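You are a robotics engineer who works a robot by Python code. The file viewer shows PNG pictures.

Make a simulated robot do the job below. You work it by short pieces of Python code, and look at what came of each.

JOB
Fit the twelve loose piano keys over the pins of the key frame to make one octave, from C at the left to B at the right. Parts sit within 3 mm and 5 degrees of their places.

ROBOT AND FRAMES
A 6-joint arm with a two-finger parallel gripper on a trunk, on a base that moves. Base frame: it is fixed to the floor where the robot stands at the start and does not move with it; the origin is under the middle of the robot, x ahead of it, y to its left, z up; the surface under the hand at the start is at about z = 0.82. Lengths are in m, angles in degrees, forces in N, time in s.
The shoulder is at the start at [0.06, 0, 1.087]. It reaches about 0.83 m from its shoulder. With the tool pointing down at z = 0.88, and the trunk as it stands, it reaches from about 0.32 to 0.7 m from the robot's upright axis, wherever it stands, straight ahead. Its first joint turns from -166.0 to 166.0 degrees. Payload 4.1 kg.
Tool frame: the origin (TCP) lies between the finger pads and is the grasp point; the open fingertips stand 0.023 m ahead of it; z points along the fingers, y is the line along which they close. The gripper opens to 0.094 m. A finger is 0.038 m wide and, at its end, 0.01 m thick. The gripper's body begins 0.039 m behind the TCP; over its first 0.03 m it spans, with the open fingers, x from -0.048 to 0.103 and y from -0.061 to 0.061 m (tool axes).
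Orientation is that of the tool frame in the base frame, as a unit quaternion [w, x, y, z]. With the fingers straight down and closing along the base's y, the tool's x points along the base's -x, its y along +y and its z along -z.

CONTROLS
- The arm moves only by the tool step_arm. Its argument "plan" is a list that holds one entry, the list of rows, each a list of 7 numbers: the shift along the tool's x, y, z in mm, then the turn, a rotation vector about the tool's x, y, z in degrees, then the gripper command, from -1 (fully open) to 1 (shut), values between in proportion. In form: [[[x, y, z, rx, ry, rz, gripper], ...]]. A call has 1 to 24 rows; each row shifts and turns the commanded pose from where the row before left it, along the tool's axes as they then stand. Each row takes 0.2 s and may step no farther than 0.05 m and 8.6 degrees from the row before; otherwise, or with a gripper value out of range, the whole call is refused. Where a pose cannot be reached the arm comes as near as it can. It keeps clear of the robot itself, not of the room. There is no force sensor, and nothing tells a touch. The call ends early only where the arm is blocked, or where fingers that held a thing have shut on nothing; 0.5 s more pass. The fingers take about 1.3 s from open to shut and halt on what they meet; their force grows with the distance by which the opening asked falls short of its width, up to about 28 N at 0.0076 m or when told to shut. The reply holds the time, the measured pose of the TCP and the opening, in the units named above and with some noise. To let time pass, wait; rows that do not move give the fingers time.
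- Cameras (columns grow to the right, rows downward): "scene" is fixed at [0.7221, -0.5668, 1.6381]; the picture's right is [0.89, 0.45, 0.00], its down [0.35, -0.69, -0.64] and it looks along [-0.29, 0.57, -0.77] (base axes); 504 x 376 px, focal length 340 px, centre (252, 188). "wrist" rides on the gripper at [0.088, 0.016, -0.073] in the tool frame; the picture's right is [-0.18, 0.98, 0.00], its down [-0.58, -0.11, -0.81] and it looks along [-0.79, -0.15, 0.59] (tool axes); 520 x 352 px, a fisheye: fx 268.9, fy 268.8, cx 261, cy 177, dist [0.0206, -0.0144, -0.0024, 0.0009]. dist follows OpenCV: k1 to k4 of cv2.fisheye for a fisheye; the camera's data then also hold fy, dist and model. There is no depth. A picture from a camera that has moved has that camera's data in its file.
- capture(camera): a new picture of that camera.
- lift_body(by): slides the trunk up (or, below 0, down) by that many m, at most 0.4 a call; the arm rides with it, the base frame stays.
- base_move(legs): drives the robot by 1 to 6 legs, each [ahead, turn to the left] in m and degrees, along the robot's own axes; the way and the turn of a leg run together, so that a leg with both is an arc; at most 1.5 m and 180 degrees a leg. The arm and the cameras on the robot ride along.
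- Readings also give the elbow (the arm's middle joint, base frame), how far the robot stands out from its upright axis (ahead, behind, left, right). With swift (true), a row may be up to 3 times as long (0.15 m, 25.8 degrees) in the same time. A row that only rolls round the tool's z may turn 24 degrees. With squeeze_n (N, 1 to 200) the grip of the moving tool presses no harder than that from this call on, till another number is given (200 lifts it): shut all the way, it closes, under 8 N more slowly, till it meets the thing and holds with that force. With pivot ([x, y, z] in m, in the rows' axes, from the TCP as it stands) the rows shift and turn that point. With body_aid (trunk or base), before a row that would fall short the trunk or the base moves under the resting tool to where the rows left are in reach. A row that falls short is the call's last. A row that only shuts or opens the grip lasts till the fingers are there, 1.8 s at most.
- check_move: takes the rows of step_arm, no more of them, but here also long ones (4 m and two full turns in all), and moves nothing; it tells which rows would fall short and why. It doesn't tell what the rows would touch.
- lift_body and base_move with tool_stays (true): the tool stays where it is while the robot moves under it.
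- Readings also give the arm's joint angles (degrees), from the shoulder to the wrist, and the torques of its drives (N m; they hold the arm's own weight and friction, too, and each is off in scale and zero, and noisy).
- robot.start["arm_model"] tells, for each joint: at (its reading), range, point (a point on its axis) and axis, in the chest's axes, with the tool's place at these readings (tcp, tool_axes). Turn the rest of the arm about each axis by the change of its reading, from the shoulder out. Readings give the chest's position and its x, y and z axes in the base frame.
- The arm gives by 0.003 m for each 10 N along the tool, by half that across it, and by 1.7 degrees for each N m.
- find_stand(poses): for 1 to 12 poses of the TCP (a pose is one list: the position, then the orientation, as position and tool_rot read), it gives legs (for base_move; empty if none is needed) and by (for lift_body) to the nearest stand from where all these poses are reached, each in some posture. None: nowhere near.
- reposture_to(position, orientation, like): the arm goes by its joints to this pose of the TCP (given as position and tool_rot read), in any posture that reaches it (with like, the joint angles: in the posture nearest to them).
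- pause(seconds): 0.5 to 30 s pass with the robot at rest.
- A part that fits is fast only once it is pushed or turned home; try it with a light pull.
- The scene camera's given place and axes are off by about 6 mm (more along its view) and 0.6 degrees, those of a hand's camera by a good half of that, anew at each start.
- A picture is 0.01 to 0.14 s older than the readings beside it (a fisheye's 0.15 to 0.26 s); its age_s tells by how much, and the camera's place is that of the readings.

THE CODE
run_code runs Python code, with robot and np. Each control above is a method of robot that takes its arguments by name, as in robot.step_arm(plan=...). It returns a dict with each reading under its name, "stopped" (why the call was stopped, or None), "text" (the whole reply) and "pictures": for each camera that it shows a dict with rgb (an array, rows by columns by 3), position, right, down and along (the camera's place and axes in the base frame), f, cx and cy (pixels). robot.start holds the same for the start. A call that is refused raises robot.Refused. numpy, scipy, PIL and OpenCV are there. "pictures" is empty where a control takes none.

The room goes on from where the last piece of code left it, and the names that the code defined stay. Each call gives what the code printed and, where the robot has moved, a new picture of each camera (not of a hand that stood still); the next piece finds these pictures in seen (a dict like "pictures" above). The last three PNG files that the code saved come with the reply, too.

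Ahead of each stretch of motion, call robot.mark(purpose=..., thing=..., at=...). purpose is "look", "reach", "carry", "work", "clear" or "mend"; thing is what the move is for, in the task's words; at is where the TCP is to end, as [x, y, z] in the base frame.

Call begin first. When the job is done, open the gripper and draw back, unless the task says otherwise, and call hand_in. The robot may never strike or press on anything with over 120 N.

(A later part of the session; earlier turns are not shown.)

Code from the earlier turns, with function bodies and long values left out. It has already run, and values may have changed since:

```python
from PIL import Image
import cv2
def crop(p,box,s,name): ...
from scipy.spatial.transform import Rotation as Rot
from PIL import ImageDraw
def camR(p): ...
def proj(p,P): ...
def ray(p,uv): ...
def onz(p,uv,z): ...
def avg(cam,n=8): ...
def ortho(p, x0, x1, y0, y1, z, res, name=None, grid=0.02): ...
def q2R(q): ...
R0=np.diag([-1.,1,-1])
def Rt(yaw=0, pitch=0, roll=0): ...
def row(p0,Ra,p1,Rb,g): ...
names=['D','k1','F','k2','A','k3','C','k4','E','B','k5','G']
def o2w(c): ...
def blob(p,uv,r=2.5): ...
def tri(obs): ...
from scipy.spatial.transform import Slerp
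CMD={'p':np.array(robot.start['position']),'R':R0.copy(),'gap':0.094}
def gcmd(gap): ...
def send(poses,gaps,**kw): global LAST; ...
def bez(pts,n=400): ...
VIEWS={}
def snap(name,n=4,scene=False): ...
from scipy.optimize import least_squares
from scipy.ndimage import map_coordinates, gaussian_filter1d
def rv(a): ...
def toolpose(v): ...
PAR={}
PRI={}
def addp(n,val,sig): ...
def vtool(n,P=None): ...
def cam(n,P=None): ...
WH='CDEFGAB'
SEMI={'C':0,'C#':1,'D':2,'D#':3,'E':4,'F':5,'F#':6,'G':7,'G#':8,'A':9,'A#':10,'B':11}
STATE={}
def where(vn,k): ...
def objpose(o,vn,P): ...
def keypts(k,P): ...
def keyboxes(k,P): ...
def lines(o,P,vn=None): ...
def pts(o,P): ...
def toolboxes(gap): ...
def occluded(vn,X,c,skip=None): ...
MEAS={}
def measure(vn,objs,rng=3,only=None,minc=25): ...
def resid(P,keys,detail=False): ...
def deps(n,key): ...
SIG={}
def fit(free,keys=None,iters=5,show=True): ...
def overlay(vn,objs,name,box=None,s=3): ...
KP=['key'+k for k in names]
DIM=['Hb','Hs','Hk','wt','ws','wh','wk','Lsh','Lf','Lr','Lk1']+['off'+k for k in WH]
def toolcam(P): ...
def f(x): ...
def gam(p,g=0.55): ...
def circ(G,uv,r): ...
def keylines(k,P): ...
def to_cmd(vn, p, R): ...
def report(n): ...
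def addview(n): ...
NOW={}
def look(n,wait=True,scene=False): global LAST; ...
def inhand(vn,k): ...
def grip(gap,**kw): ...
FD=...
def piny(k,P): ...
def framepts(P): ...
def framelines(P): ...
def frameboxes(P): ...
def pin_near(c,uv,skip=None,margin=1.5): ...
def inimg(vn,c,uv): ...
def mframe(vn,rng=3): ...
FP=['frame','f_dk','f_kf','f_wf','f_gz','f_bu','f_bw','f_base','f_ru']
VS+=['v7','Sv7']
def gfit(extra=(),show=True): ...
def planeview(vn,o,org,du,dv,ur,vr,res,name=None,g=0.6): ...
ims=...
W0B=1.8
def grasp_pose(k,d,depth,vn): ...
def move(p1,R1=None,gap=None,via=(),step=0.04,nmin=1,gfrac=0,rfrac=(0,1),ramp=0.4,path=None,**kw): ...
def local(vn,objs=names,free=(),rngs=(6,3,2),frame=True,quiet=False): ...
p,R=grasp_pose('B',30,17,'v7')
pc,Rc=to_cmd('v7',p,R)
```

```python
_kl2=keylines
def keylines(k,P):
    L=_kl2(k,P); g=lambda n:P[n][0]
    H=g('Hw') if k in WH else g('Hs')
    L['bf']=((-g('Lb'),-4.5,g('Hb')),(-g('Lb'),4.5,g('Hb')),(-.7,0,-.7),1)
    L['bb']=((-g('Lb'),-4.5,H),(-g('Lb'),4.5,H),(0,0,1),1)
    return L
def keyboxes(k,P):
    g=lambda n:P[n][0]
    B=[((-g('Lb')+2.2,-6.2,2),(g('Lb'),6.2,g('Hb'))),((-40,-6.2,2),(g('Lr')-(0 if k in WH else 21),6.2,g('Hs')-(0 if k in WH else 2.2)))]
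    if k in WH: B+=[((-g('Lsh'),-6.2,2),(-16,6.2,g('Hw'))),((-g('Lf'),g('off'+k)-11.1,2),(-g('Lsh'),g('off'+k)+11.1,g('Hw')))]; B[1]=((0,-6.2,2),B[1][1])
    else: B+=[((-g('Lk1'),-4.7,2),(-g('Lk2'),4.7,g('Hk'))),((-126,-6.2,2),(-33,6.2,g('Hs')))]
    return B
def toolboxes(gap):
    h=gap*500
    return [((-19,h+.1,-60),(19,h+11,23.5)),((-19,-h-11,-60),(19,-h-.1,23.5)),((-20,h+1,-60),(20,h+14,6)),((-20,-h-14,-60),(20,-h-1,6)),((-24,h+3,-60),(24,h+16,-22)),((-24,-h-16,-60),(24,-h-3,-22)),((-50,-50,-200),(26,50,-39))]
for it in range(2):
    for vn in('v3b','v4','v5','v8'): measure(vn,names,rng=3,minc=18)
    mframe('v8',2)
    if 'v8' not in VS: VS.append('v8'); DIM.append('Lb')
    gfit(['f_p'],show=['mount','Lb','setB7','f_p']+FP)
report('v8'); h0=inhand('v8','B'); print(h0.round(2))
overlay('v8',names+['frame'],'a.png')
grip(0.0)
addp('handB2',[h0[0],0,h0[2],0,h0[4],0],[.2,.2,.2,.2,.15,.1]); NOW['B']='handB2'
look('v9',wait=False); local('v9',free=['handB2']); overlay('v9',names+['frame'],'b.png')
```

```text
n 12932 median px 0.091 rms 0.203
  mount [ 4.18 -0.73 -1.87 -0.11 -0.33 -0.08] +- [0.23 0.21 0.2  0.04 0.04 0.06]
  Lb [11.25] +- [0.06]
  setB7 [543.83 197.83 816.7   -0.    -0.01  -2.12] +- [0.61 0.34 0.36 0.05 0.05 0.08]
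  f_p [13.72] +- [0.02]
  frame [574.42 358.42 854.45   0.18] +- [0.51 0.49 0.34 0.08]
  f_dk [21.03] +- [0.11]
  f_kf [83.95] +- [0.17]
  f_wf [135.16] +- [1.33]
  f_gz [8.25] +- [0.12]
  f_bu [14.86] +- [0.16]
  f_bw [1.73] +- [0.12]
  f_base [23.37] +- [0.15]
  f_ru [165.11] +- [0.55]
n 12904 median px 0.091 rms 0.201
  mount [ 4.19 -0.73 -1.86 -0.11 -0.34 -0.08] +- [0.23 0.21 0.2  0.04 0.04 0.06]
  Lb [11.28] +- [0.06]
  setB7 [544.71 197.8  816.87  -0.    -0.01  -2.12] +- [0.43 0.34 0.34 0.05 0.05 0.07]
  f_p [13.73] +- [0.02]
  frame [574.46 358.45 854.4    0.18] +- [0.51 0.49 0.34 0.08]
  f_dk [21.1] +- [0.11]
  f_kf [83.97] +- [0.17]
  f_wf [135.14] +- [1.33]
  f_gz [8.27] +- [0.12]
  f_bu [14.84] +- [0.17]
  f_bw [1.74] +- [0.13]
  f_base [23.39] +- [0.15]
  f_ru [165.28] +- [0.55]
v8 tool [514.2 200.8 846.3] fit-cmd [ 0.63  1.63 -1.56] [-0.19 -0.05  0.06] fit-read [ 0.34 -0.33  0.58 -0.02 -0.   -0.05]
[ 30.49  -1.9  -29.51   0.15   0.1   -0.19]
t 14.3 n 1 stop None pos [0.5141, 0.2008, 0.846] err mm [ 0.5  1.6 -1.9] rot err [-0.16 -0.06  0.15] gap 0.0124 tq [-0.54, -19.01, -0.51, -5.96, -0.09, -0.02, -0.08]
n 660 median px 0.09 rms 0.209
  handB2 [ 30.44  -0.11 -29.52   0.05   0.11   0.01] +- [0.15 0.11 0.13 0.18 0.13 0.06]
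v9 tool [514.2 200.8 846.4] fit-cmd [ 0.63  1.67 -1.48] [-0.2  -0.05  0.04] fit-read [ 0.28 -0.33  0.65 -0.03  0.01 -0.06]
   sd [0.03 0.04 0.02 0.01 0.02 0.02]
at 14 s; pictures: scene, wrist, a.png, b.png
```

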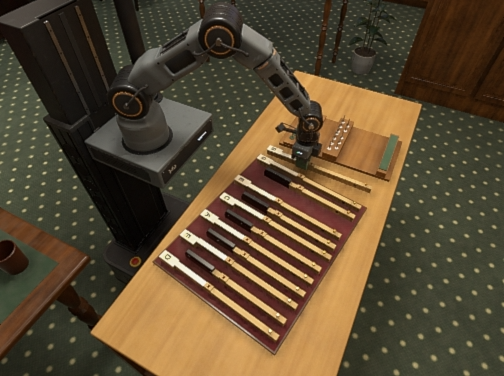

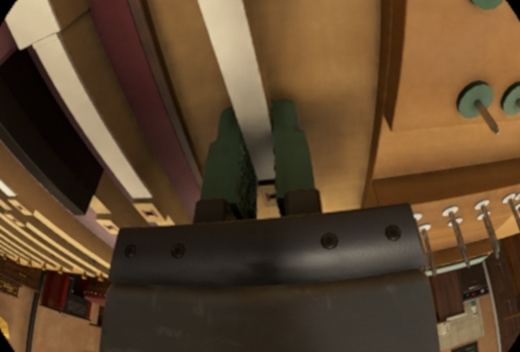

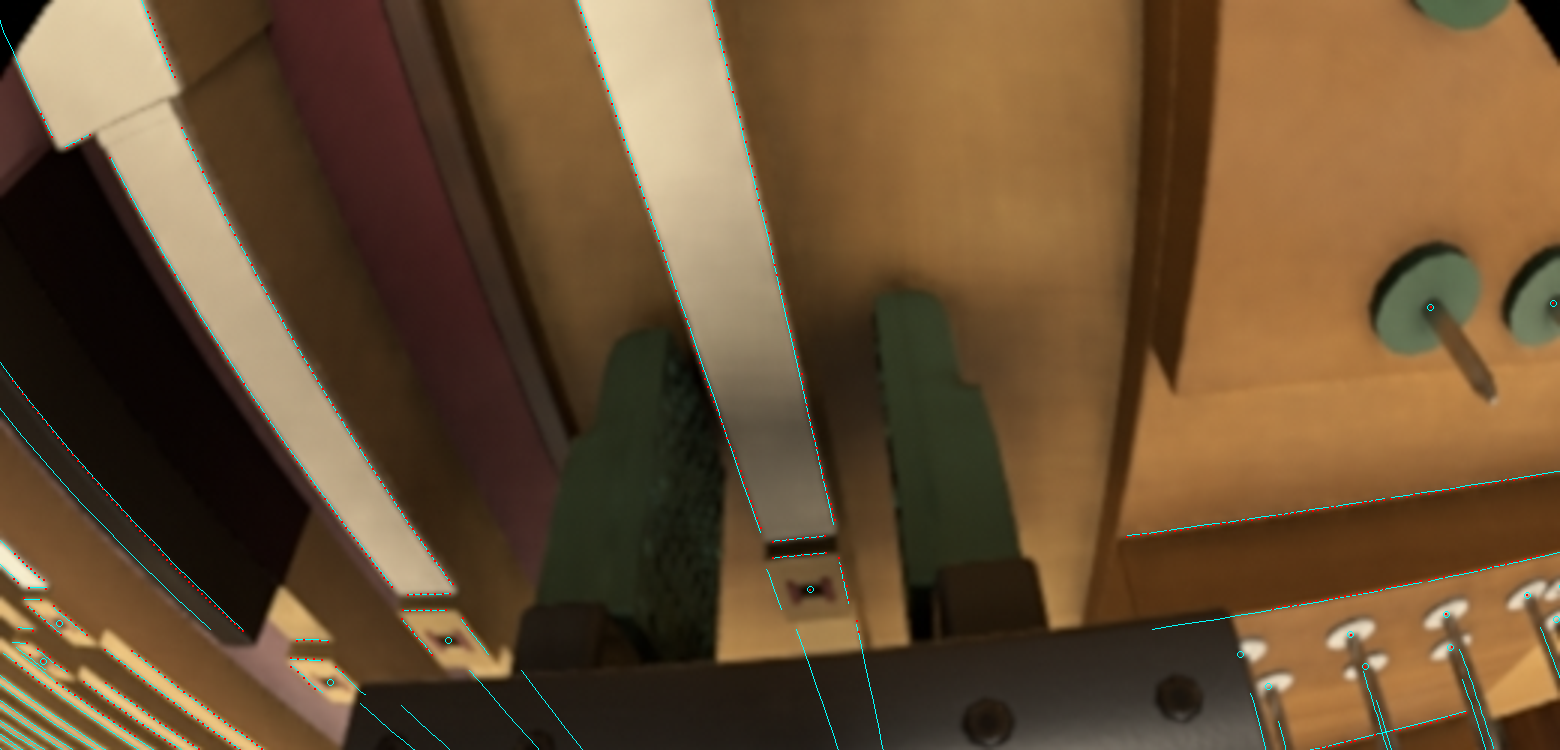

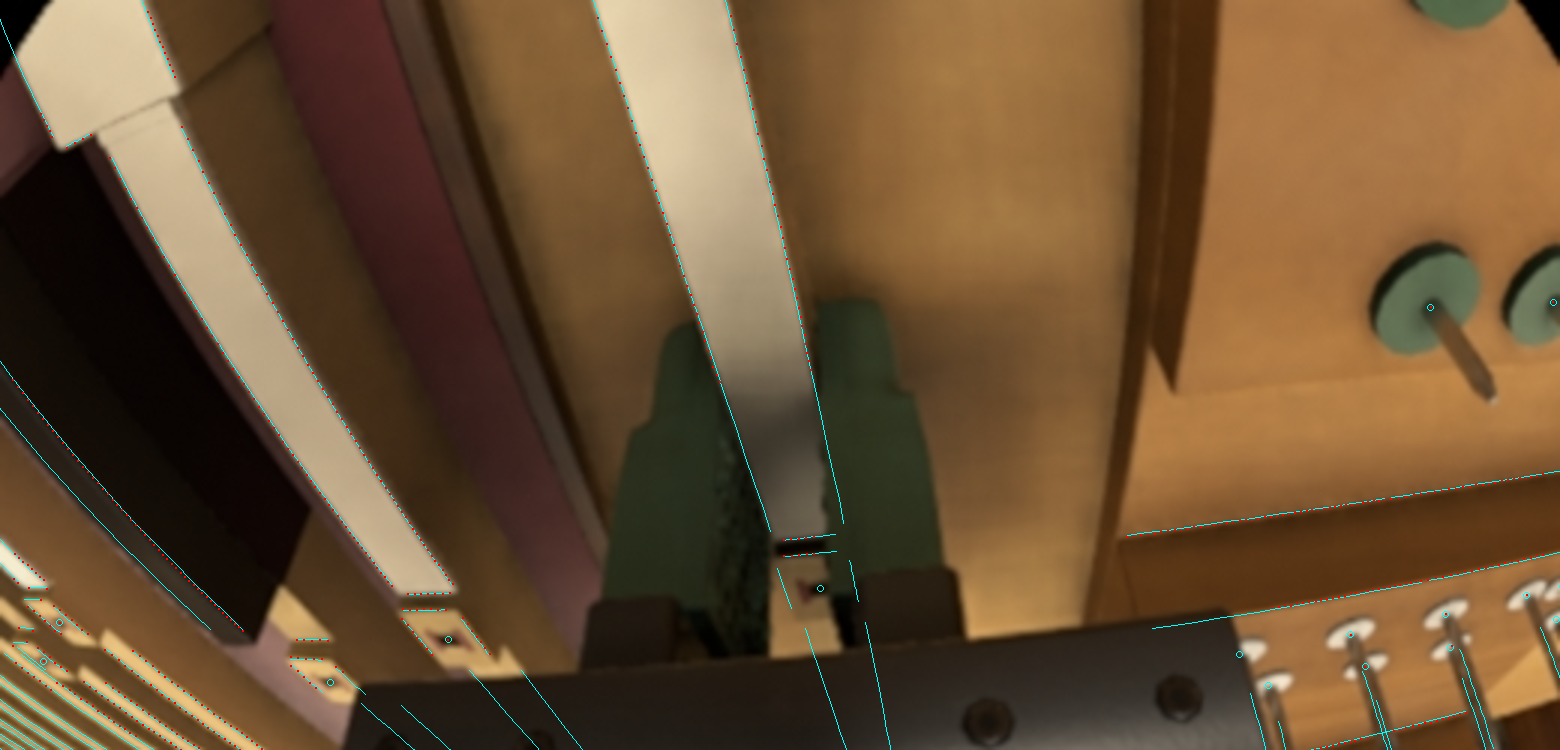

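```python
VS.append('v9')
def seat(slot,h=0,pitch=0):
    p,R=objpose('frame','',PAR); return p+R@(np.array(framepts(PAR)['pw'+slot])+[0,0,h-W0B])/1000,R@rv([0,pitch,0])
def place_pose(k,slot,h,pitch=0):
    q,Q=seat(slot,h,pitch); d=PAR[NOW[k]]; Rb=Q@rv(d[3:]).T
    return q-Rb@d[:3]/1000,Rb@R0
def keyerr(vn,k,slot):
    q,Q=seat(slot); p,R=objpose(k,vn,PAR); e=np.r_[Q.T@(p-q)*1000,Rot.from_matrix(Q.T@R).as_rotvec(degrees=True)]
    print('key',k,'at',slot,'offset mm',e[:3].round(2),'deg',e[3:].round(2)); return e
p,R=place_pose('B','B',42)
robot.mark(purpose='carry',thing='B key',at=place_pose('B','B',0)[0].round(4).tolist())
pc,Rc=to_cmd('v9',p,R); pc[2]-=0.001; c0=CMD['p']
move(pc,Rc,via=[c0+[0,0,0.06],c0+[0.005,0.015,0.10],pc+[0,0,0.025]],step=0.025,rfrac=(0.2,0.9))
look('v10',scene=True); local('v10',free=['handB2']); keyerr('v10','B','B')
overlay('v10',names+['frame'],'a.png'); overlay('Sv10',['B'],'b.png',(265,90,415,195),8)
```

```text
t 17.0 n 11 stop None pos [0.5446, 0.2814, 0.9265] err mm [1.  0.1 2. ] rot err [-0.03  0.4  -0.01] gap 0.0123 tq [-0.88, -21.15, -0.47, -8.39, -0.07, 0.0, 0.0]
n 957 median px 0.078 rms 0.155
  handB2 [ 30.43  -0.12 -29.52   0.05   0.11   0.01] +- [0.16 0.11 0.13 0.18 0.13 0.06]
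v10 tool [544.  282.  925.6] fit-cmd [0.46 0.61 1.06] [ 0.06  0.39 -0.09] fit-read [-0.18 -0.21 -0.3   0.02  0.05 -0.02]
   sd [0.05 0.05 0.04 0.01 0.02 0.02]
key B at B offset mm [-0.41 -1.01 43.3 ] deg [ 0.26  0.44 -0.13]
at 17 s; pictures: scene, wrist, a.png, b.png
```

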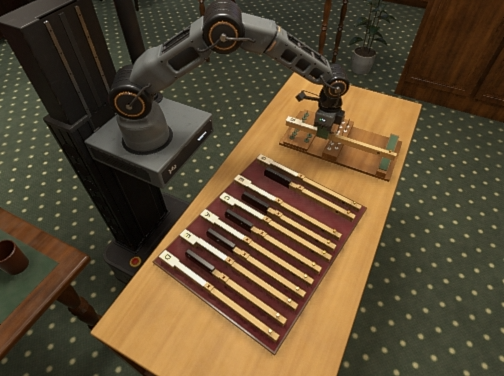

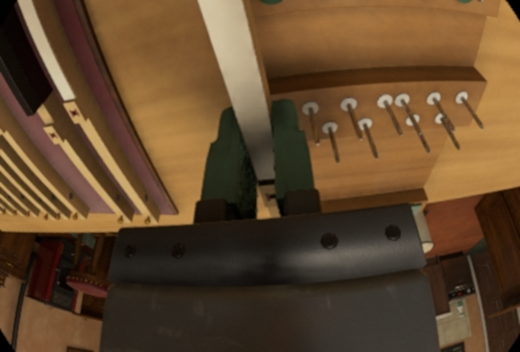

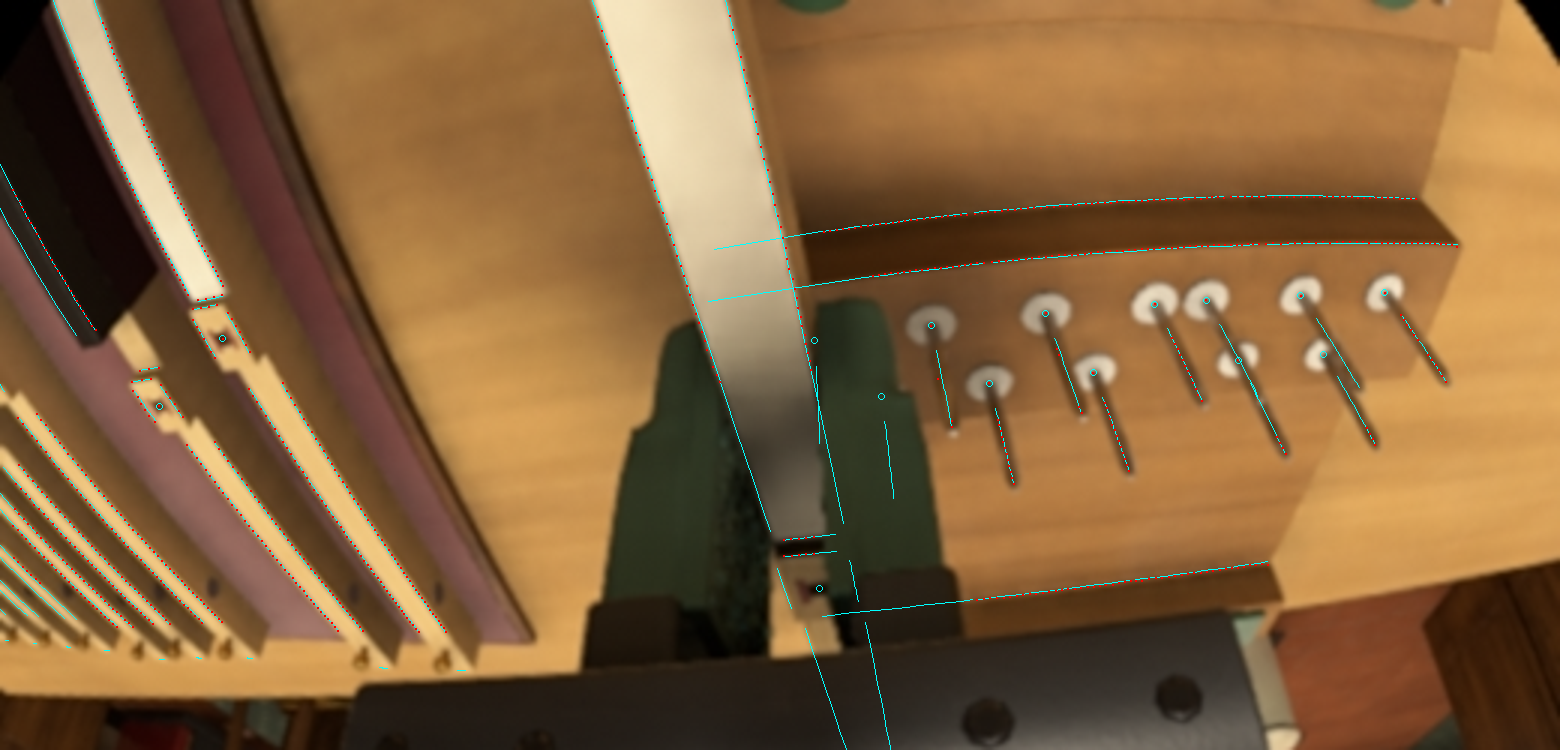

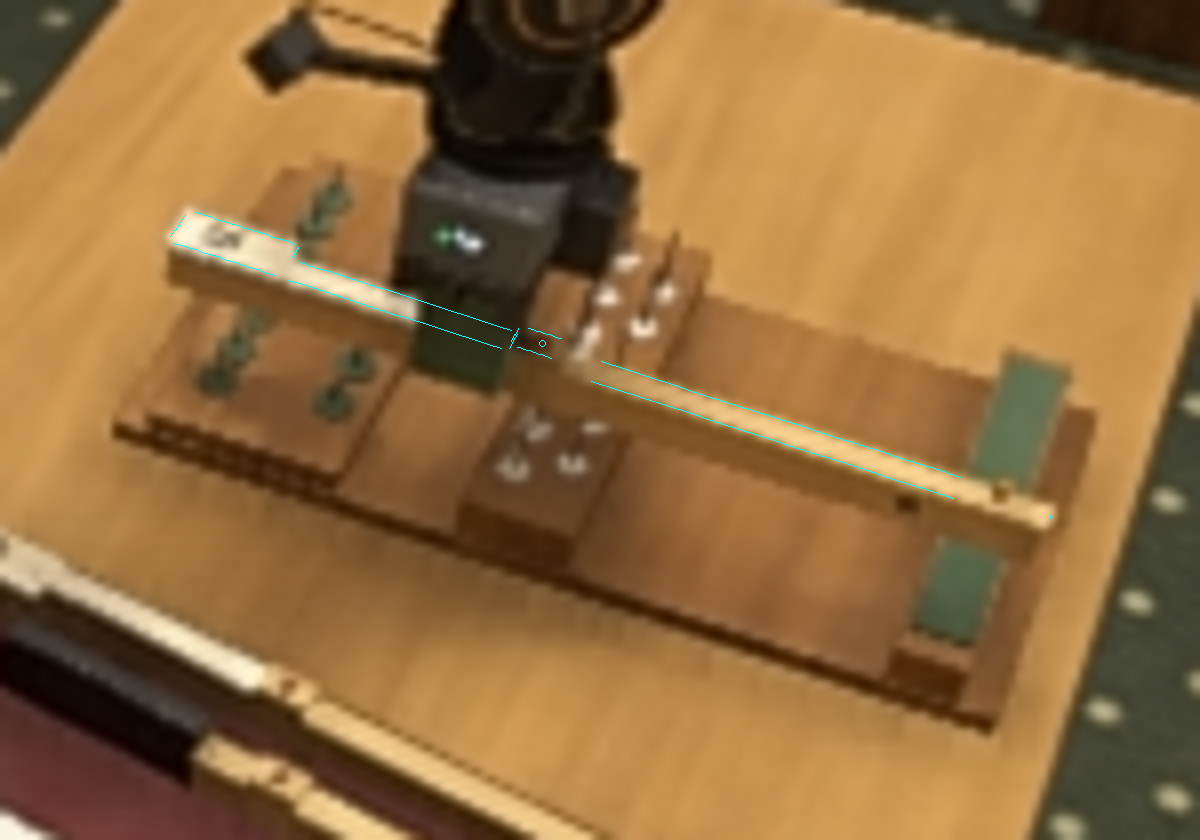

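```python
VS.append('v10'); gfit(['f_p'],show=['mount','frame','handB2']); keyerr('v10','B','B')
move(*to_cmd('v10',*place_pose('B','B',37.5)),nmin=2)
look('v11'); local('v11',free=['handB2']); keyerr('v11','B','B')
```

```text
n 14521 median px 0.09 rms 0.198
  mount [ 4.21 -0.67 -1.89 -0.11 -0.35 -0.08] +- [0.21 0.17 0.17 0.03 0.04 0.05]
  frame [574.47 358.56 854.52   0.16] +- [0.42 0.4  0.29 0.06]
  handB2 [ 30.46  -0.08 -29.51   0.06   0.09  -0.  ] +- [0.17 0.15 0.16 0.19 0.13 0.07]
key B at B offset mm [-0.36 -1.04 43.25] deg [ 0.27  0.39 -0.12]
t 18.2 n 2 stop None pos [0.5437, 0.2831, 0.9193] err mm [-0.   0.6  0.7] rot err [ 0.01  0.22 -0.13] gap 0.0123 tq [-0.33, -21.45, -0.18, -7.44, -0.04, -0.09, -0.05]
n 944 median px 0.079 rms 0.156
  handB2 [ 30.46  -0.06 -29.52   0.04   0.11   0.01] +- [0.15 0.11 0.13 0.18 0.13 0.06]
v11 tool [543.4 282.6 918.7] fit-cmd [-0.29  0.09  0.08] [ 0.09  0.16 -0.2 ] fit-read [-0.02  0.04  0.01  0.03 -0.01 -0.  ]
   sd [0.05 0.05 0.04 0.01 0.02 0.02]
key B at B offset mm [-0.66 -0.58 36.58] deg [-0.   -0.18 -0.11]
at 19 s; pictures: scene, wrist
```

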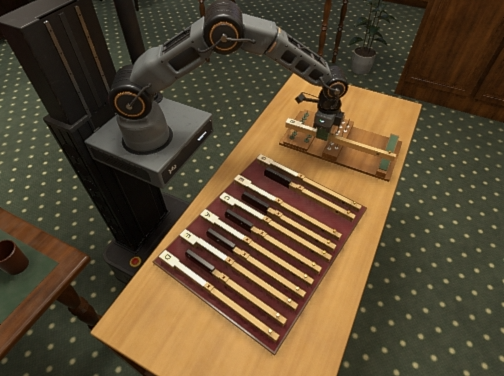

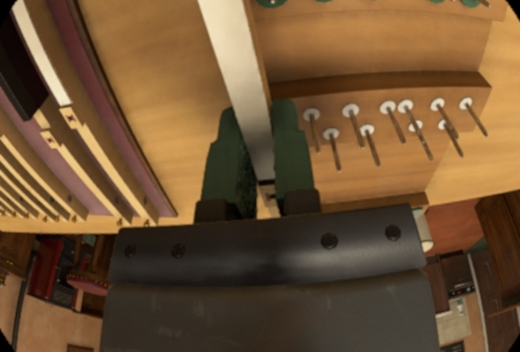

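```python
VS.append('v11')
def descend(vn,k,slot,h,step=0.008,nmin=3,bias=(0,0,0),pitch=0):
    pc,Rc=to_cmd(vn,*place_pose(k,slot,h,pitch)); pc=pc+np.array(bias)/1000; c0=CMD['p'].copy()
    n=max(nmin,int(np.ceil(abs(pc[2]-c0[2])/step/0.6))); u=(np.arange(n)+0.5)/n; v=np.sin(np.pi/2*np.minimum(1,np.minimum(u,1-u)/0.4))**2; f=np.cumsum(v)/v.sum()
    r=send([(np.r_[pc[:2],c0[2]+(pc[2]-c0[2])*x],Rc) for x in f],[CMD['gap']]*n)
    if r['stopped']:
        CMD['p']=np.array(r['position']); CMD['R']=q2R(r['tool_rot']); raise RuntimeError(r['stopped'])
descend('v11','B','B',15)
look('v12'); local('v12',free=['handB2']); keyerr('v12','B','B')
overlay('v12',names+['frame'],'a.png')
```

```text
t 19.9 n 5 stop None pos [0.5439, 0.2821, 0.8976] err mm [-0.6 -0.9  0.5] rot err [ 0.01  0.04 -0.24] gap 0.0123 tq [-0.41, -21.56, -0.95, -8.11, 0.07, 0.17, -0.07]
n 800 median px 0.086 rms 0.187
  handB2 [ 30.44  -0.05 -29.51   0.02   0.13   0.01] +- [0.15 0.11 0.13 0.18 0.13 0.06]
v12 tool [543.3 282.8 897.2] fit-cmd [-1.15 -0.17  0.05] [ 0.08 -0.02 -0.31] fit-read [-0.    0.51  0.23  0.03  0.   -0.03]
   sd [0.05 0.05 0.04 0.01 0.03 0.02]
key B at B offset mm [-0.78 -0.32 15.08] deg [-0.02 -0.16 -0.11]
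at 20 s; pictures: scene, wrist, a.png
```

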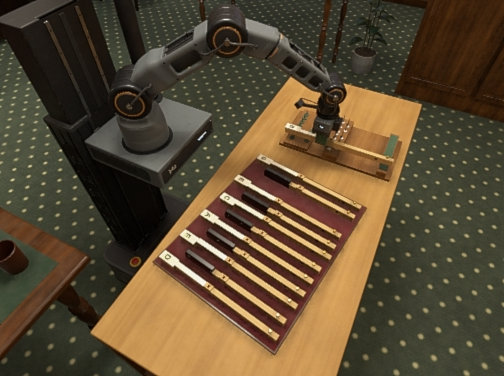

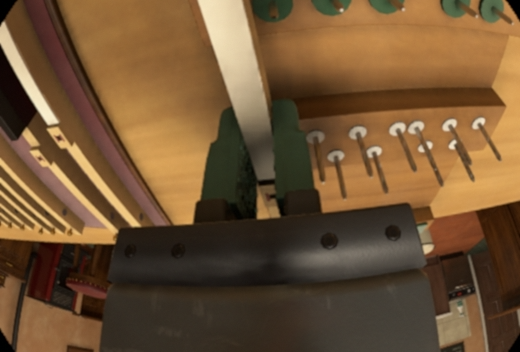

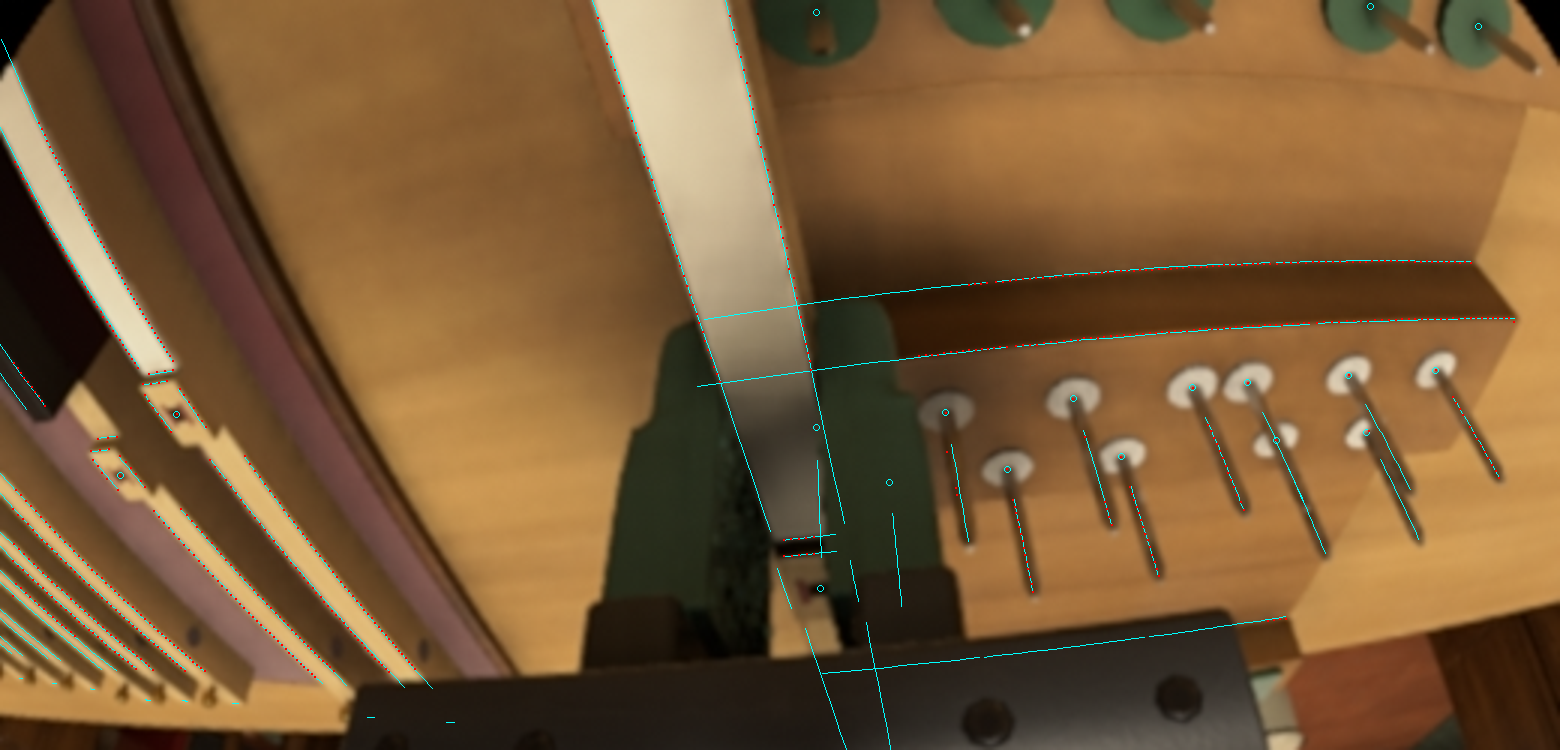

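```python
VS.append('v12')
move(CMD['p']+[0,0,-0.0152],step=0.008)
addp('handB3',PAR['handB2'],[.3,.2,.5,.3,1,.2]); NOW['B']='handB3'
look('v13',scene=True); local('v13',free=['handB3']); keyerr('v13','B','B'); print(VIEWS['v12']['tq'],VIEWS['v13']['tq'])
overlay('v13',names+['frame'],'a.png'); overlay('Sv13',['B'],'b.png',(265,90,415,195),8)
```

```text
t 21.5 n 4 stop None pos [0.5448, 0.2827, 0.884] err mm [ 0.3 -0.3  2.1] rot err [ 0.24 -0.19 -0.35] gap 0.0123 tq [1.03, -19.54, -0.83, -6.36, -0.23, 0.26, -0.04]
n 710 median px 0.088 rms 0.167
  handB3 [ 30.4   -0.05 -29.52   0.05   0.2   -0.01] +- [0.25 0.13 0.27 0.26 0.31 0.09]
v13 tool [544.1 282.7 882.3] fit-cmd [-0.33 -0.31  0.36] [ 0.16 -0.26 -0.27] fit-read [-0.38  0.02 -0.48 -0.1  -0.01  0.06]
   sd [0.05 0.05 0.03 0.01 0.03 0.02]
key B at B offset mm [ 0.13 -0.39  0.3 ] deg [ 0.08 -0.33 -0.09]
[-0.13, -22.31, -0.73, -7.3, -0.03, 0.03, -0.08] [0.63, -19.7, -0.76, -6.48, -0.33, 0.34, -0.07]
at 22 s; pictures: scene, wrist, a.png, b.png
```

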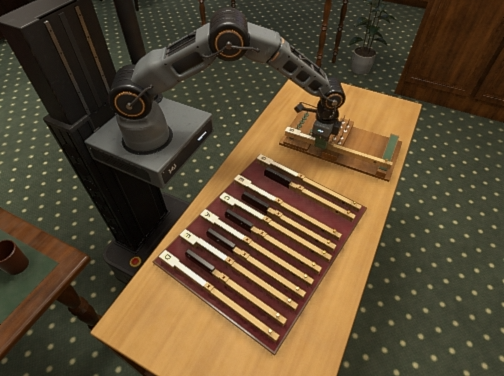

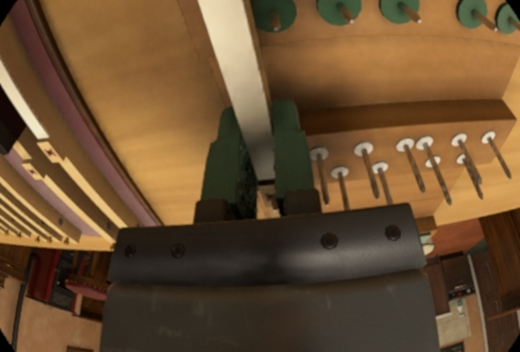

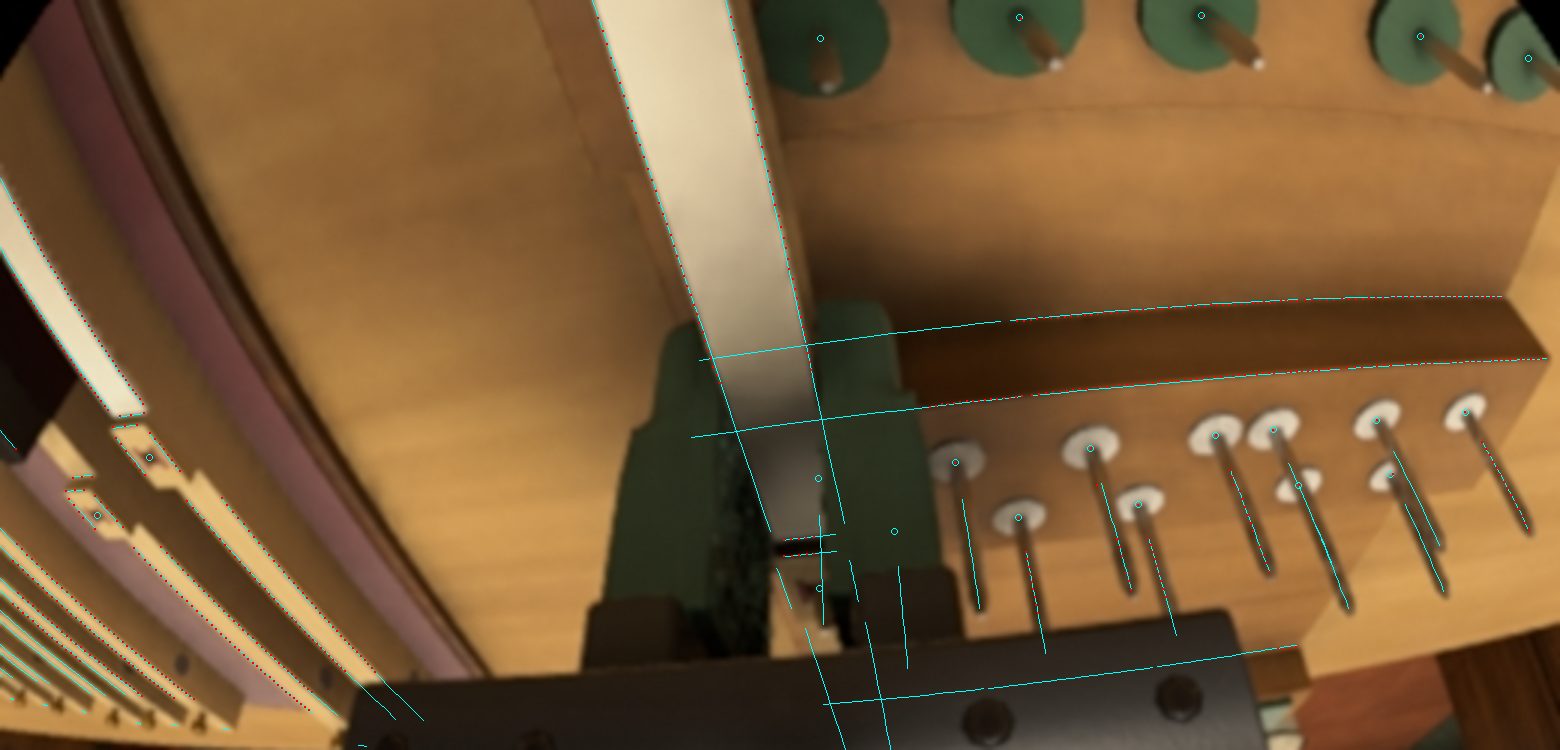

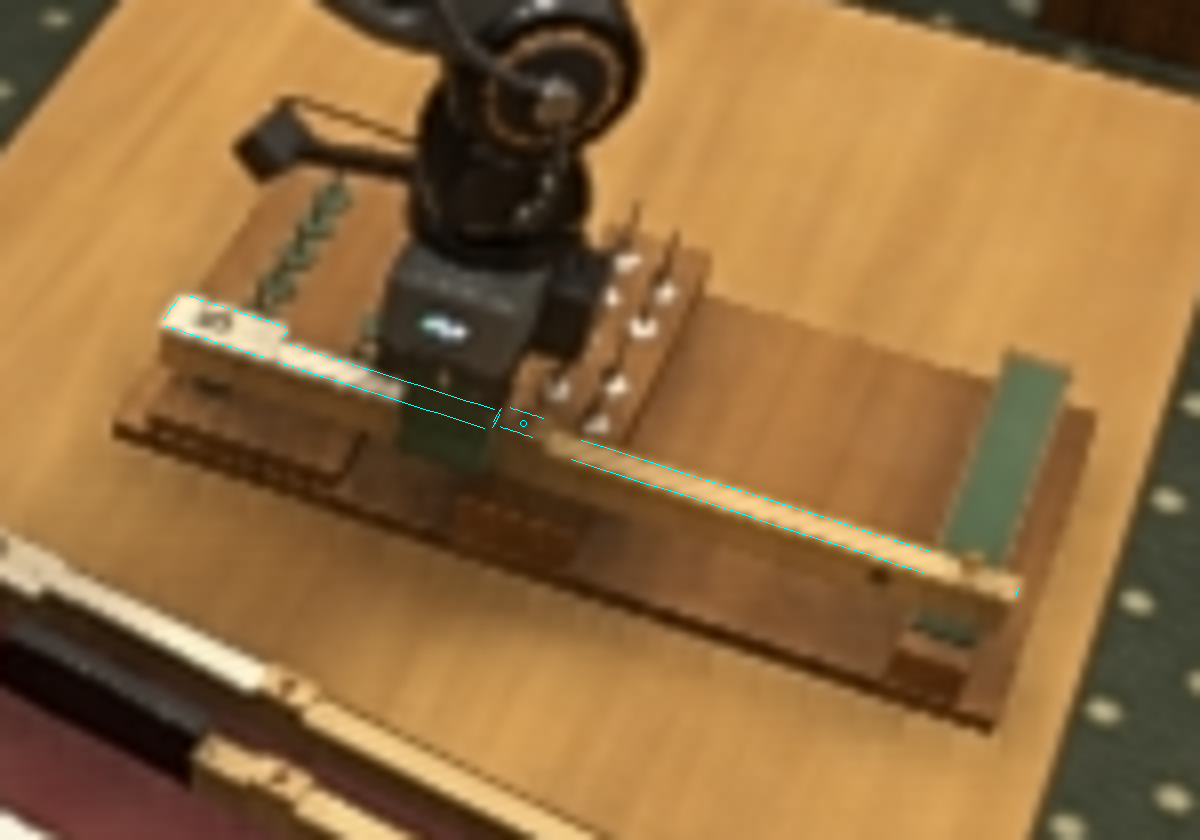

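```python
VS.append('v13')
robot.mark(purpose='work',thing='B key',at=CMD['p'].round(4).tolist())
move(CMD['p']+[0,0,-0.0018],nmin=2)
addp('handB4',PAR['handB2'],[.3,.2,.5,.3,1,.2]); NOW['B']='handB4'
look('v14'); local('v14',free=['handB4']); keyerr('v14','B','B'); print(VIEWS['v14']['tq'])
move(CMD['p']+[0,0,0.0038],nmin=2)
addp('handB5b',PAR['handB2'],[.3,.2,.5,.3,1,.2]); NOW['B']='handB5b'
look('v15'); local('v15',free=['handB5b']); keyerr('v15','B','B'); print(VIEWS['v15']['tq'])
```

```text
t 22.7 n 2 stop None pos [0.5452, 0.2827, 0.8839] err mm [ 0.7 -0.3  3.8] rot err [ 0.24 -0.19 -0.47] gap 0.0123 tq [0.05, -19.27, -1.18, -6.8, -0.03, -0.21, -0.04]
n 715 median px 0.085 rms 0.171
  handB4 [ 30.4   -0.05 -29.52   0.04   0.19  -0.  ] +- [0.25 0.13 0.27 0.26 0.31 0.09]
v14 tool [544.6 282.9 882.3] fit-cmd [ 0.16 -0.08  2.16] [ 0.09 -0.26 -0.35] fit-read [-0.26  0.04 -0.82 -0.07 -0.02  0.07]
   sd [0.05 0.05 0.03 0.01 0.03 0.02]
key B at B offset mm [ 0.62 -0.24  0.31] deg [ 0.01 -0.34 -0.17]
[-0.06, -18.98, -1.03, -6.63, -0.11, -0.2, -0.05]
t 23.9 n 2 stop None pos [0.5459, 0.2831, 0.8831] err mm [ 1.4  0.1 -0.8] rot err [ 0.12  0.15 -0.24] gap 0.0123 tq [0.78, -22.14, -0.45, -9.05, -0.24, -0.31, -0.11]
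n 719 median px 0.086 rms 0.16
  handB5b [ 30.41  -0.03 -29.51   0.03   0.17   0.01] +- [0.25 0.13 0.27 0.26 0.31 0.09]
v15 tool [545.1 282.7 883.2] fit-cmd [ 0.59 -0.27 -0.69] [ 0.07  0.11 -0.25] fit-read [-0.9  -0.19  0.58  0.01 -0.05  0.05]
   sd [0.05 0.05 0.03 0.01 0.03 0.02]
key B at B offset mm [ 0.85 -0.38  1.07] deg [-0.02  0.01 -0.05]
[0.64, -22.91, -0.44, -8.66, -0.31, -0.41, -0.04]
at 24 s; pictures: scene, wrist
```

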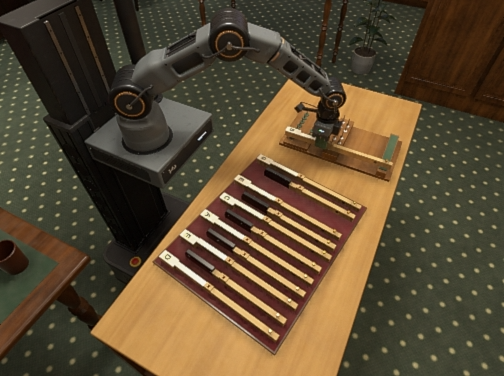

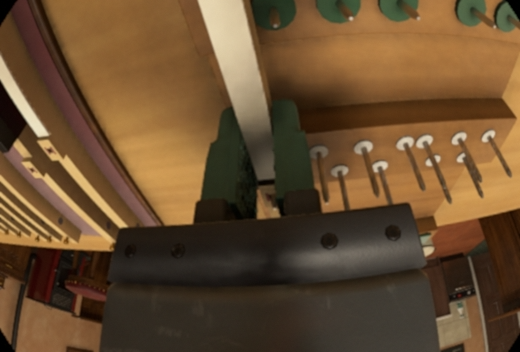

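```python
def arc(a,b,ztop,ra,rb,h=0.07):
    a=np.array(a);b=np.array(b); d=np.r_[(b-a)[:2],0]; L=np.linalg.norm(d); d/=L; h=min(h,L/2)
    A=np.r_[a[:2],ztop];B=np.r_[b[:2],ztop]; a1=a+[0,0,ra]; b1=b+[0,0,rb]
    return np.vstack([bez([a,a1],50),bez([a1,A,A+d*h],100),bez([A+d*h,B-d*h],100),bez([B-d*h,B,b1],100),bez([b1,b],50)])
def resync(vn):
    p,R=vtool(vn); CMD['p']=p.copy(); CMD['R']=R.copy(); VIEWS[vn]['cmd']=(p.copy(),R.copy())
def seated(k,slot):
    q,Q=seat(slot,0.3); addp('set'+k,np.r_[q*1000,0,0,PAR['frame'][3]],[1,.7,1.5,1.5,1,.5]); NOW[k]='set'+k; SLOT[k]=slot
SLOT={}
resync('v15')
robot.mark(purpose='clear',thing='B key',at=(CMD['p']+[0,0,0.05]).round(4).tolist())
p=CMD['p']+[-0.0005,0,-0.001]
send([(p,CMD['R']),(p,CMD['R'])],[0,0.017]); seated('B','B')
p,R=grasp_pose('A',32,14,'v0')
robot.mark(purpose='reach',thing='A key',at=p.round(4).tolist())
p=p+[0,0,0.001]
move(p,R,0.027,path=arc(CMD['p'],p,0.95,0.025,0.04,0.12),step=0.045,gfrac=0.15,rfrac=(0.12,0.85))
look('a1',scene=True); local('a1',frame=False); print(inhand('a1','A').round(2))
measure('Sa1',['B'],rng=2); fit(['setB'],[k for k in MEAS if k[0]=='Sa1']); keyerr('Sa1','B','B')
overlay('a1',names,'a.png'); overlay('Sa1',['B'],'b.png',(265,90,415,195),8)
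```

```text
t 25.2 n 2 stop None pos [0.5461, 0.2829, 0.8829] err mm [1.5 0.2 0.7] rot err [ 0.05 -0.07  0.01] gap 0.0171 tq [-0.57, -21.81, -0.61, -6.83, -0.04, 0.07, -0.02]
t 29.5 n 21 stop None pos [0.4628, -0.1463, 0.8609] err mm [ 1.2 -1.5  2.3] rot err [-0.24 -0.1   0.17] gap 0.0273 tq [-0.28, -16.97, -0.62, -5.6, 0.01, 0.0, -0.07]
code8:127: RuntimeWarning: divide by zero encountered in divide
  bg=np.minimum(I[:,:4].mean(1),I[:,-4:].mean(1))[:,None]; w=np.clip(1-I/bg-0.05,0,None)*bg
code8:127: RuntimeWarning: invalid value encountered in divide
  bg=np.minimum(I[:,:4].mean(1),I[:,-4:].mean(1))[:,None]; w=np.clip(1-I/bg-0.05,0,None)*bg
a1 tool [ 463.1 -145.4  860.6] fit-cmd [ 1.55 -0.63  1.98] [-0.17 -0.15  0.14] fit-read [ 0.3   0.6  -1.    0.   -0.05  0.02]
   sd [0.03 0.02 0.01 0.01 0.01 0.01]
[ 30.27   0.41 -35.57   0.15   0.17  -0.14]
n 7 median px 0.141 rms 0.202
  setB [575.16 283.25 853.21  -0.17  -0.32   0.22] +- [0.32 0.65 0.85 1.36 0.62 0.49]
key B at B offset mm [0.47 0.17 0.49] deg [-0.17 -0.32  0.05]
at 30 s; pictures: scene, wrist, a.png, b.png
```

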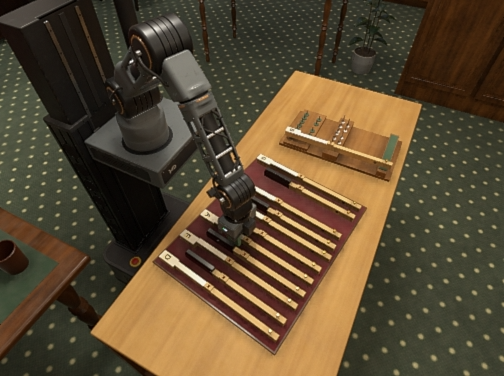

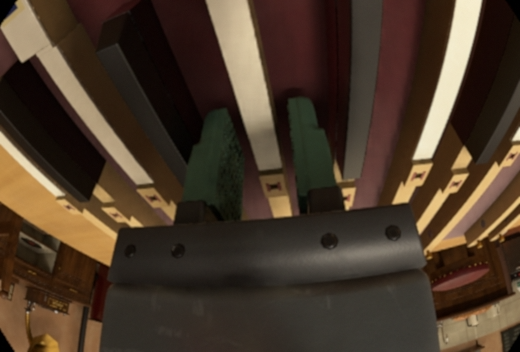

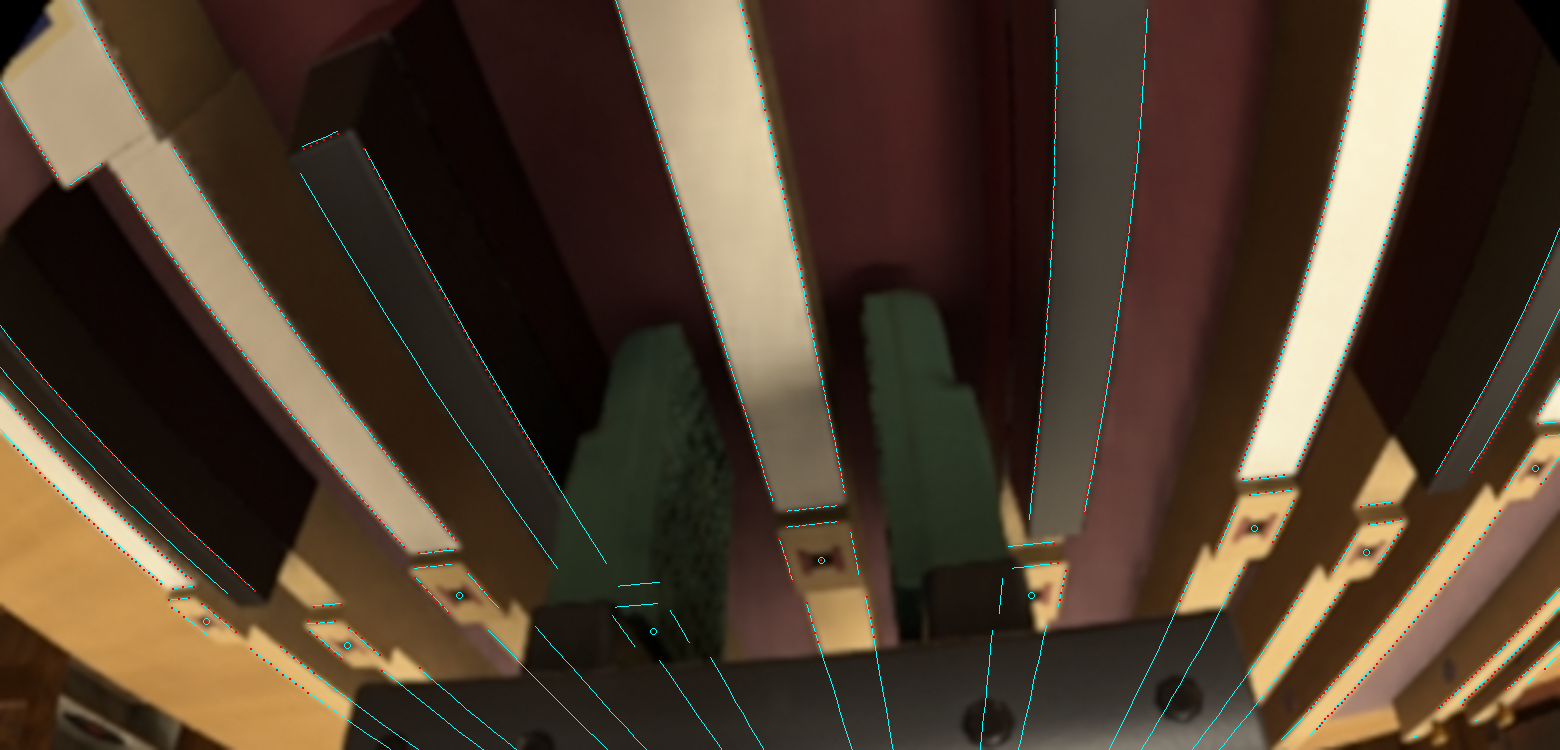

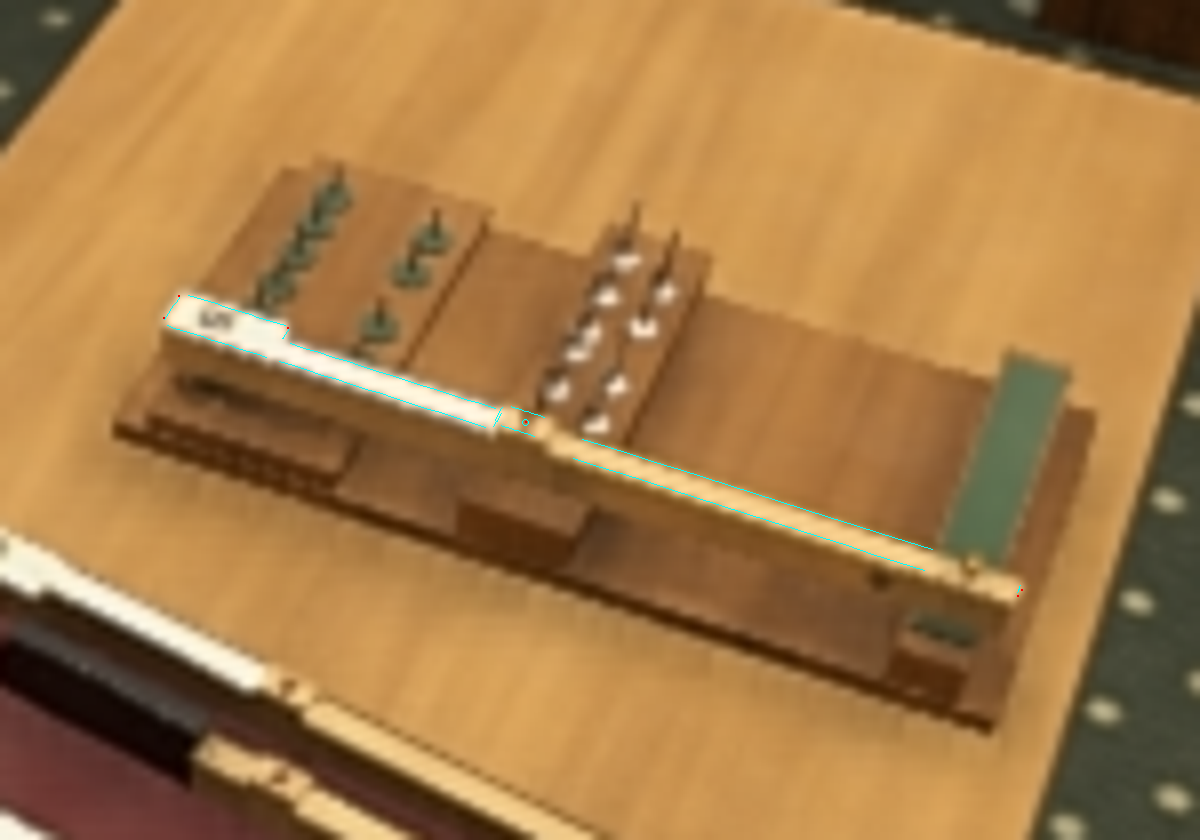

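```python
import warnings; warnings.filterwarnings('ignore')
VS.append('a1')
pc,Rc=VIEWS['v14']['cmd']; pc=pc+[0,0,0.0038]; pf,Rf=VIEWS['v15']['cmd']; XR=Rf@Rc.T; Xt=pf-XR@pc
for n in('v7','v8','v9','v10','v11','v12','v13','v14'):
    a,b=VIEWS[n]['cmd']; VIEWS[n]['cmd']=(XR@a+Xt,XR@b)
CHAIN=['v7','v8','v10','v11','v12','v15','a1']
def rechain(show=False):
    def f(x):
        XR=rv(x[3:]); o=[]
        for n in CHAIN:
            a,b=VIEWS[n]['cmd']; p,R=vtool(n)
            o.append(np.r_[(p-(XR@(a-CMD['p'])+CMD['p']+x[:3]/1000))*1000/0.7,Rot.from_matrix(R@(XR@b).T).as_rotvec(degrees=True)/0.15])
        return np.concatenate(o)
    s=least_squares(f,np.zeros(6)); x=s.x; XR=rv(x[3:]); c=CMD['p'].copy()
    for n,v in VIEWS.items():
        if 'cmd' in v: a,b=v['cmd']; v['cmd']=(XR@(a-c)+c+x[:3]/1000,XR@b)
    CMD['p']=c+x[:3]/1000; CMD['R']=XR@CMD['R']
    if show: print(x.round(2)); print((s.fun.reshape(-1,6)*[.7,.7,.7,.15,.15,.15]).round(2))
rechain(True)
pc,Rc=to_cmd('a1',*grasp_pose('A',31,14.5,'v0'))
send([(pc,Rc),(pc,Rc)],[0.027,0.0])
look('a2',wait=False); PRI['da2'][1][:]=[.6,.6,.6,.1,.1,.1]
def take(vn,k):
    local(vn,[q for q in names if q!=k],frame=False); h=inhand(vn,k); print('before closing',h.round(2))
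    addp('hand'+k,[h[0],-0.05,h[2],0,h[4],0],[.2,.2,.2,.2,.1,.1]); NOW[k]='hand'+k; STATE[vn][k]='hand'+k
    local(vn,free=['hand'+k],frame=False,rngs=(3,2)); VS.append(vn); CHAIN.append(vn)
take('a2','A')
```

```text
[ 0.81  0.15  1.19 -0.09 -0.05  0.16]
[[-0.15 -0.37 -0.17 -0.01 -0.04  0.01]
 [ 0.68  1.52 -1.52 -0.17 -0.14  0.15]
 [ 0.22  0.47  1.18  0.09  0.29  0.02]
 [-0.52 -0.07  0.17  0.11  0.1  -0.11]
 [-1.35 -0.33  0.14  0.1  -0.09 -0.22]
 [ 0.4  -0.42 -0.59  0.09  0.05 -0.16]
 [ 0.73 -0.79  0.79 -0.08 -0.1  -0.02]]
t 30.9 n 2 stop None pos [0.4633, -0.144, 0.8564] err mm [1.5 0.1 0.1] rot err [-0.32 -0.2   0.16] gap 0.0124 tq [-0.33, -17.36, -0.84, -5.5, 0.01, 0.03, -0.09]
a2 tool [ 462.6 -144.4  856.5] fit-cmd [ 0.78 -0.27  0.2 ] [-0.26 -0.26  0.11] fit-read [ 0.06 -0.26  0.03  0.05 -0.07  0.03]
   sd [0.03 0.02 0.01 0.01 0.01 0.01]
before closing [ 30.94  -0.5  -31.51   0.15   0.18  -0.13]
n 1045 median px 0.15 rms 0.303
  handA [ 30.96   0.03 -31.62  -0.01   0.16  -0.  ] +- [0.15 0.09 0.12 0.18 0.09 0.04]
a2 tool [ 462.6 -144.4  856.5] fit-cmd [ 0.78 -0.27  0.2 ] [-0.26 -0.26  0.11] fit-read [ 0.06 -0.26  0.03  0.05 -0.07  0.03]
   sd [0.03 0.02 0.01 0.01 0.01 0.01]
at 31 s; pictures: scene, wrist
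```

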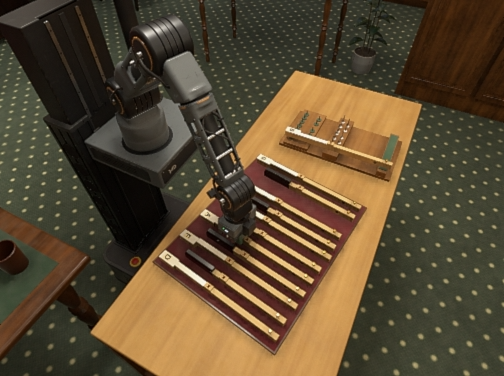

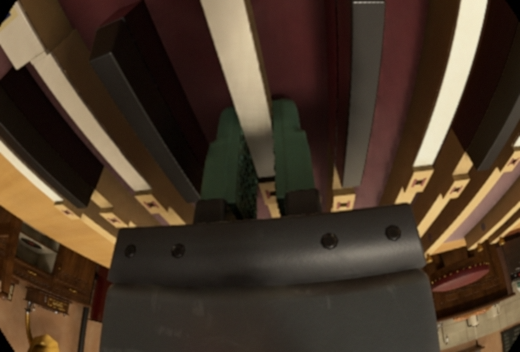

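```python
def label(k,slot): return slot+' key'
def carry(k,slot,vn):
    rechain()
    p,R=place_pose(k,slot,41)
    robot.mark(purpose='carry',thing=label(k,slot),at=place_pose(k,slot,0)[0].round(4).tolist())
    move(p,R,path=arc(CMD['p'],p,p[2]+0.012,0.04,0.001,0.05),step=0.032,ramp=0.35,rfrac=(0.15,0.9))
    look(vn,scene=True); h0=PAR[NOW[k]].copy()
    addp('hand'+k+'_',h0,[.4,.2,.4,.3,.5,.15]); NOW[k]='hand'+k+'_'; STATE[vn][k]=NOW[k]; STATE['S'+vn][k]=NOW[k]
    local(vn,free=[NOW[k]]+['set'+q for q in SLOT]); print('shift in hand',(PAR[NOW[k]]-h0).round(2)); keyerr(vn,k,slot); VS.append(vn); CHAIN.append(vn)
    overlay(vn,names+['frame'],'a.png'); overlay('S'+vn,[k],'b.png',(265,80,415,195),8)
carry('A','A','a3')
```

```text
t 36.0 n 24 stop None pos [0.5454, 0.3119, 0.9252] err mm [ 1.8  1.5 -0.1] rot err [-0.12  0.27 -0.17] gap 0.0124 tq [-0.63, -22.05, -0.97, -8.15, -0.13, 0.0, -0.08]
n 920 median px 0.079 rms 0.172
  handA_ [ 31.09   0.05 -31.72  -0.02   0.15   0.04] +- [0.26 0.12 0.25 0.26 0.25 0.07]
  setB [574.69 282.87 852.49   0.91   0.06   0.03] +- [1.   0.52 0.82 0.89 0.66 0.22]
a3 tool [543.7 310.7 925.4] fit-cmd [0.1  0.3  0.15] [-0.16  0.26 -0.22] fit-read [-0.93 -0.81  0.22 -0.01  0.02  0.  ]
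   sd [0.06 0.05 0.05 0.01 0.02 0.02]
shift in hand [ 0.12  0.02 -0.11 -0.01 -0.    0.04]
key A at A offset mm [ 0.08  0.11 40.9 ] deg [-0.17  0.26 -0.17]
at 37 s; pictures: scene, wrist, a.png, b.png
```

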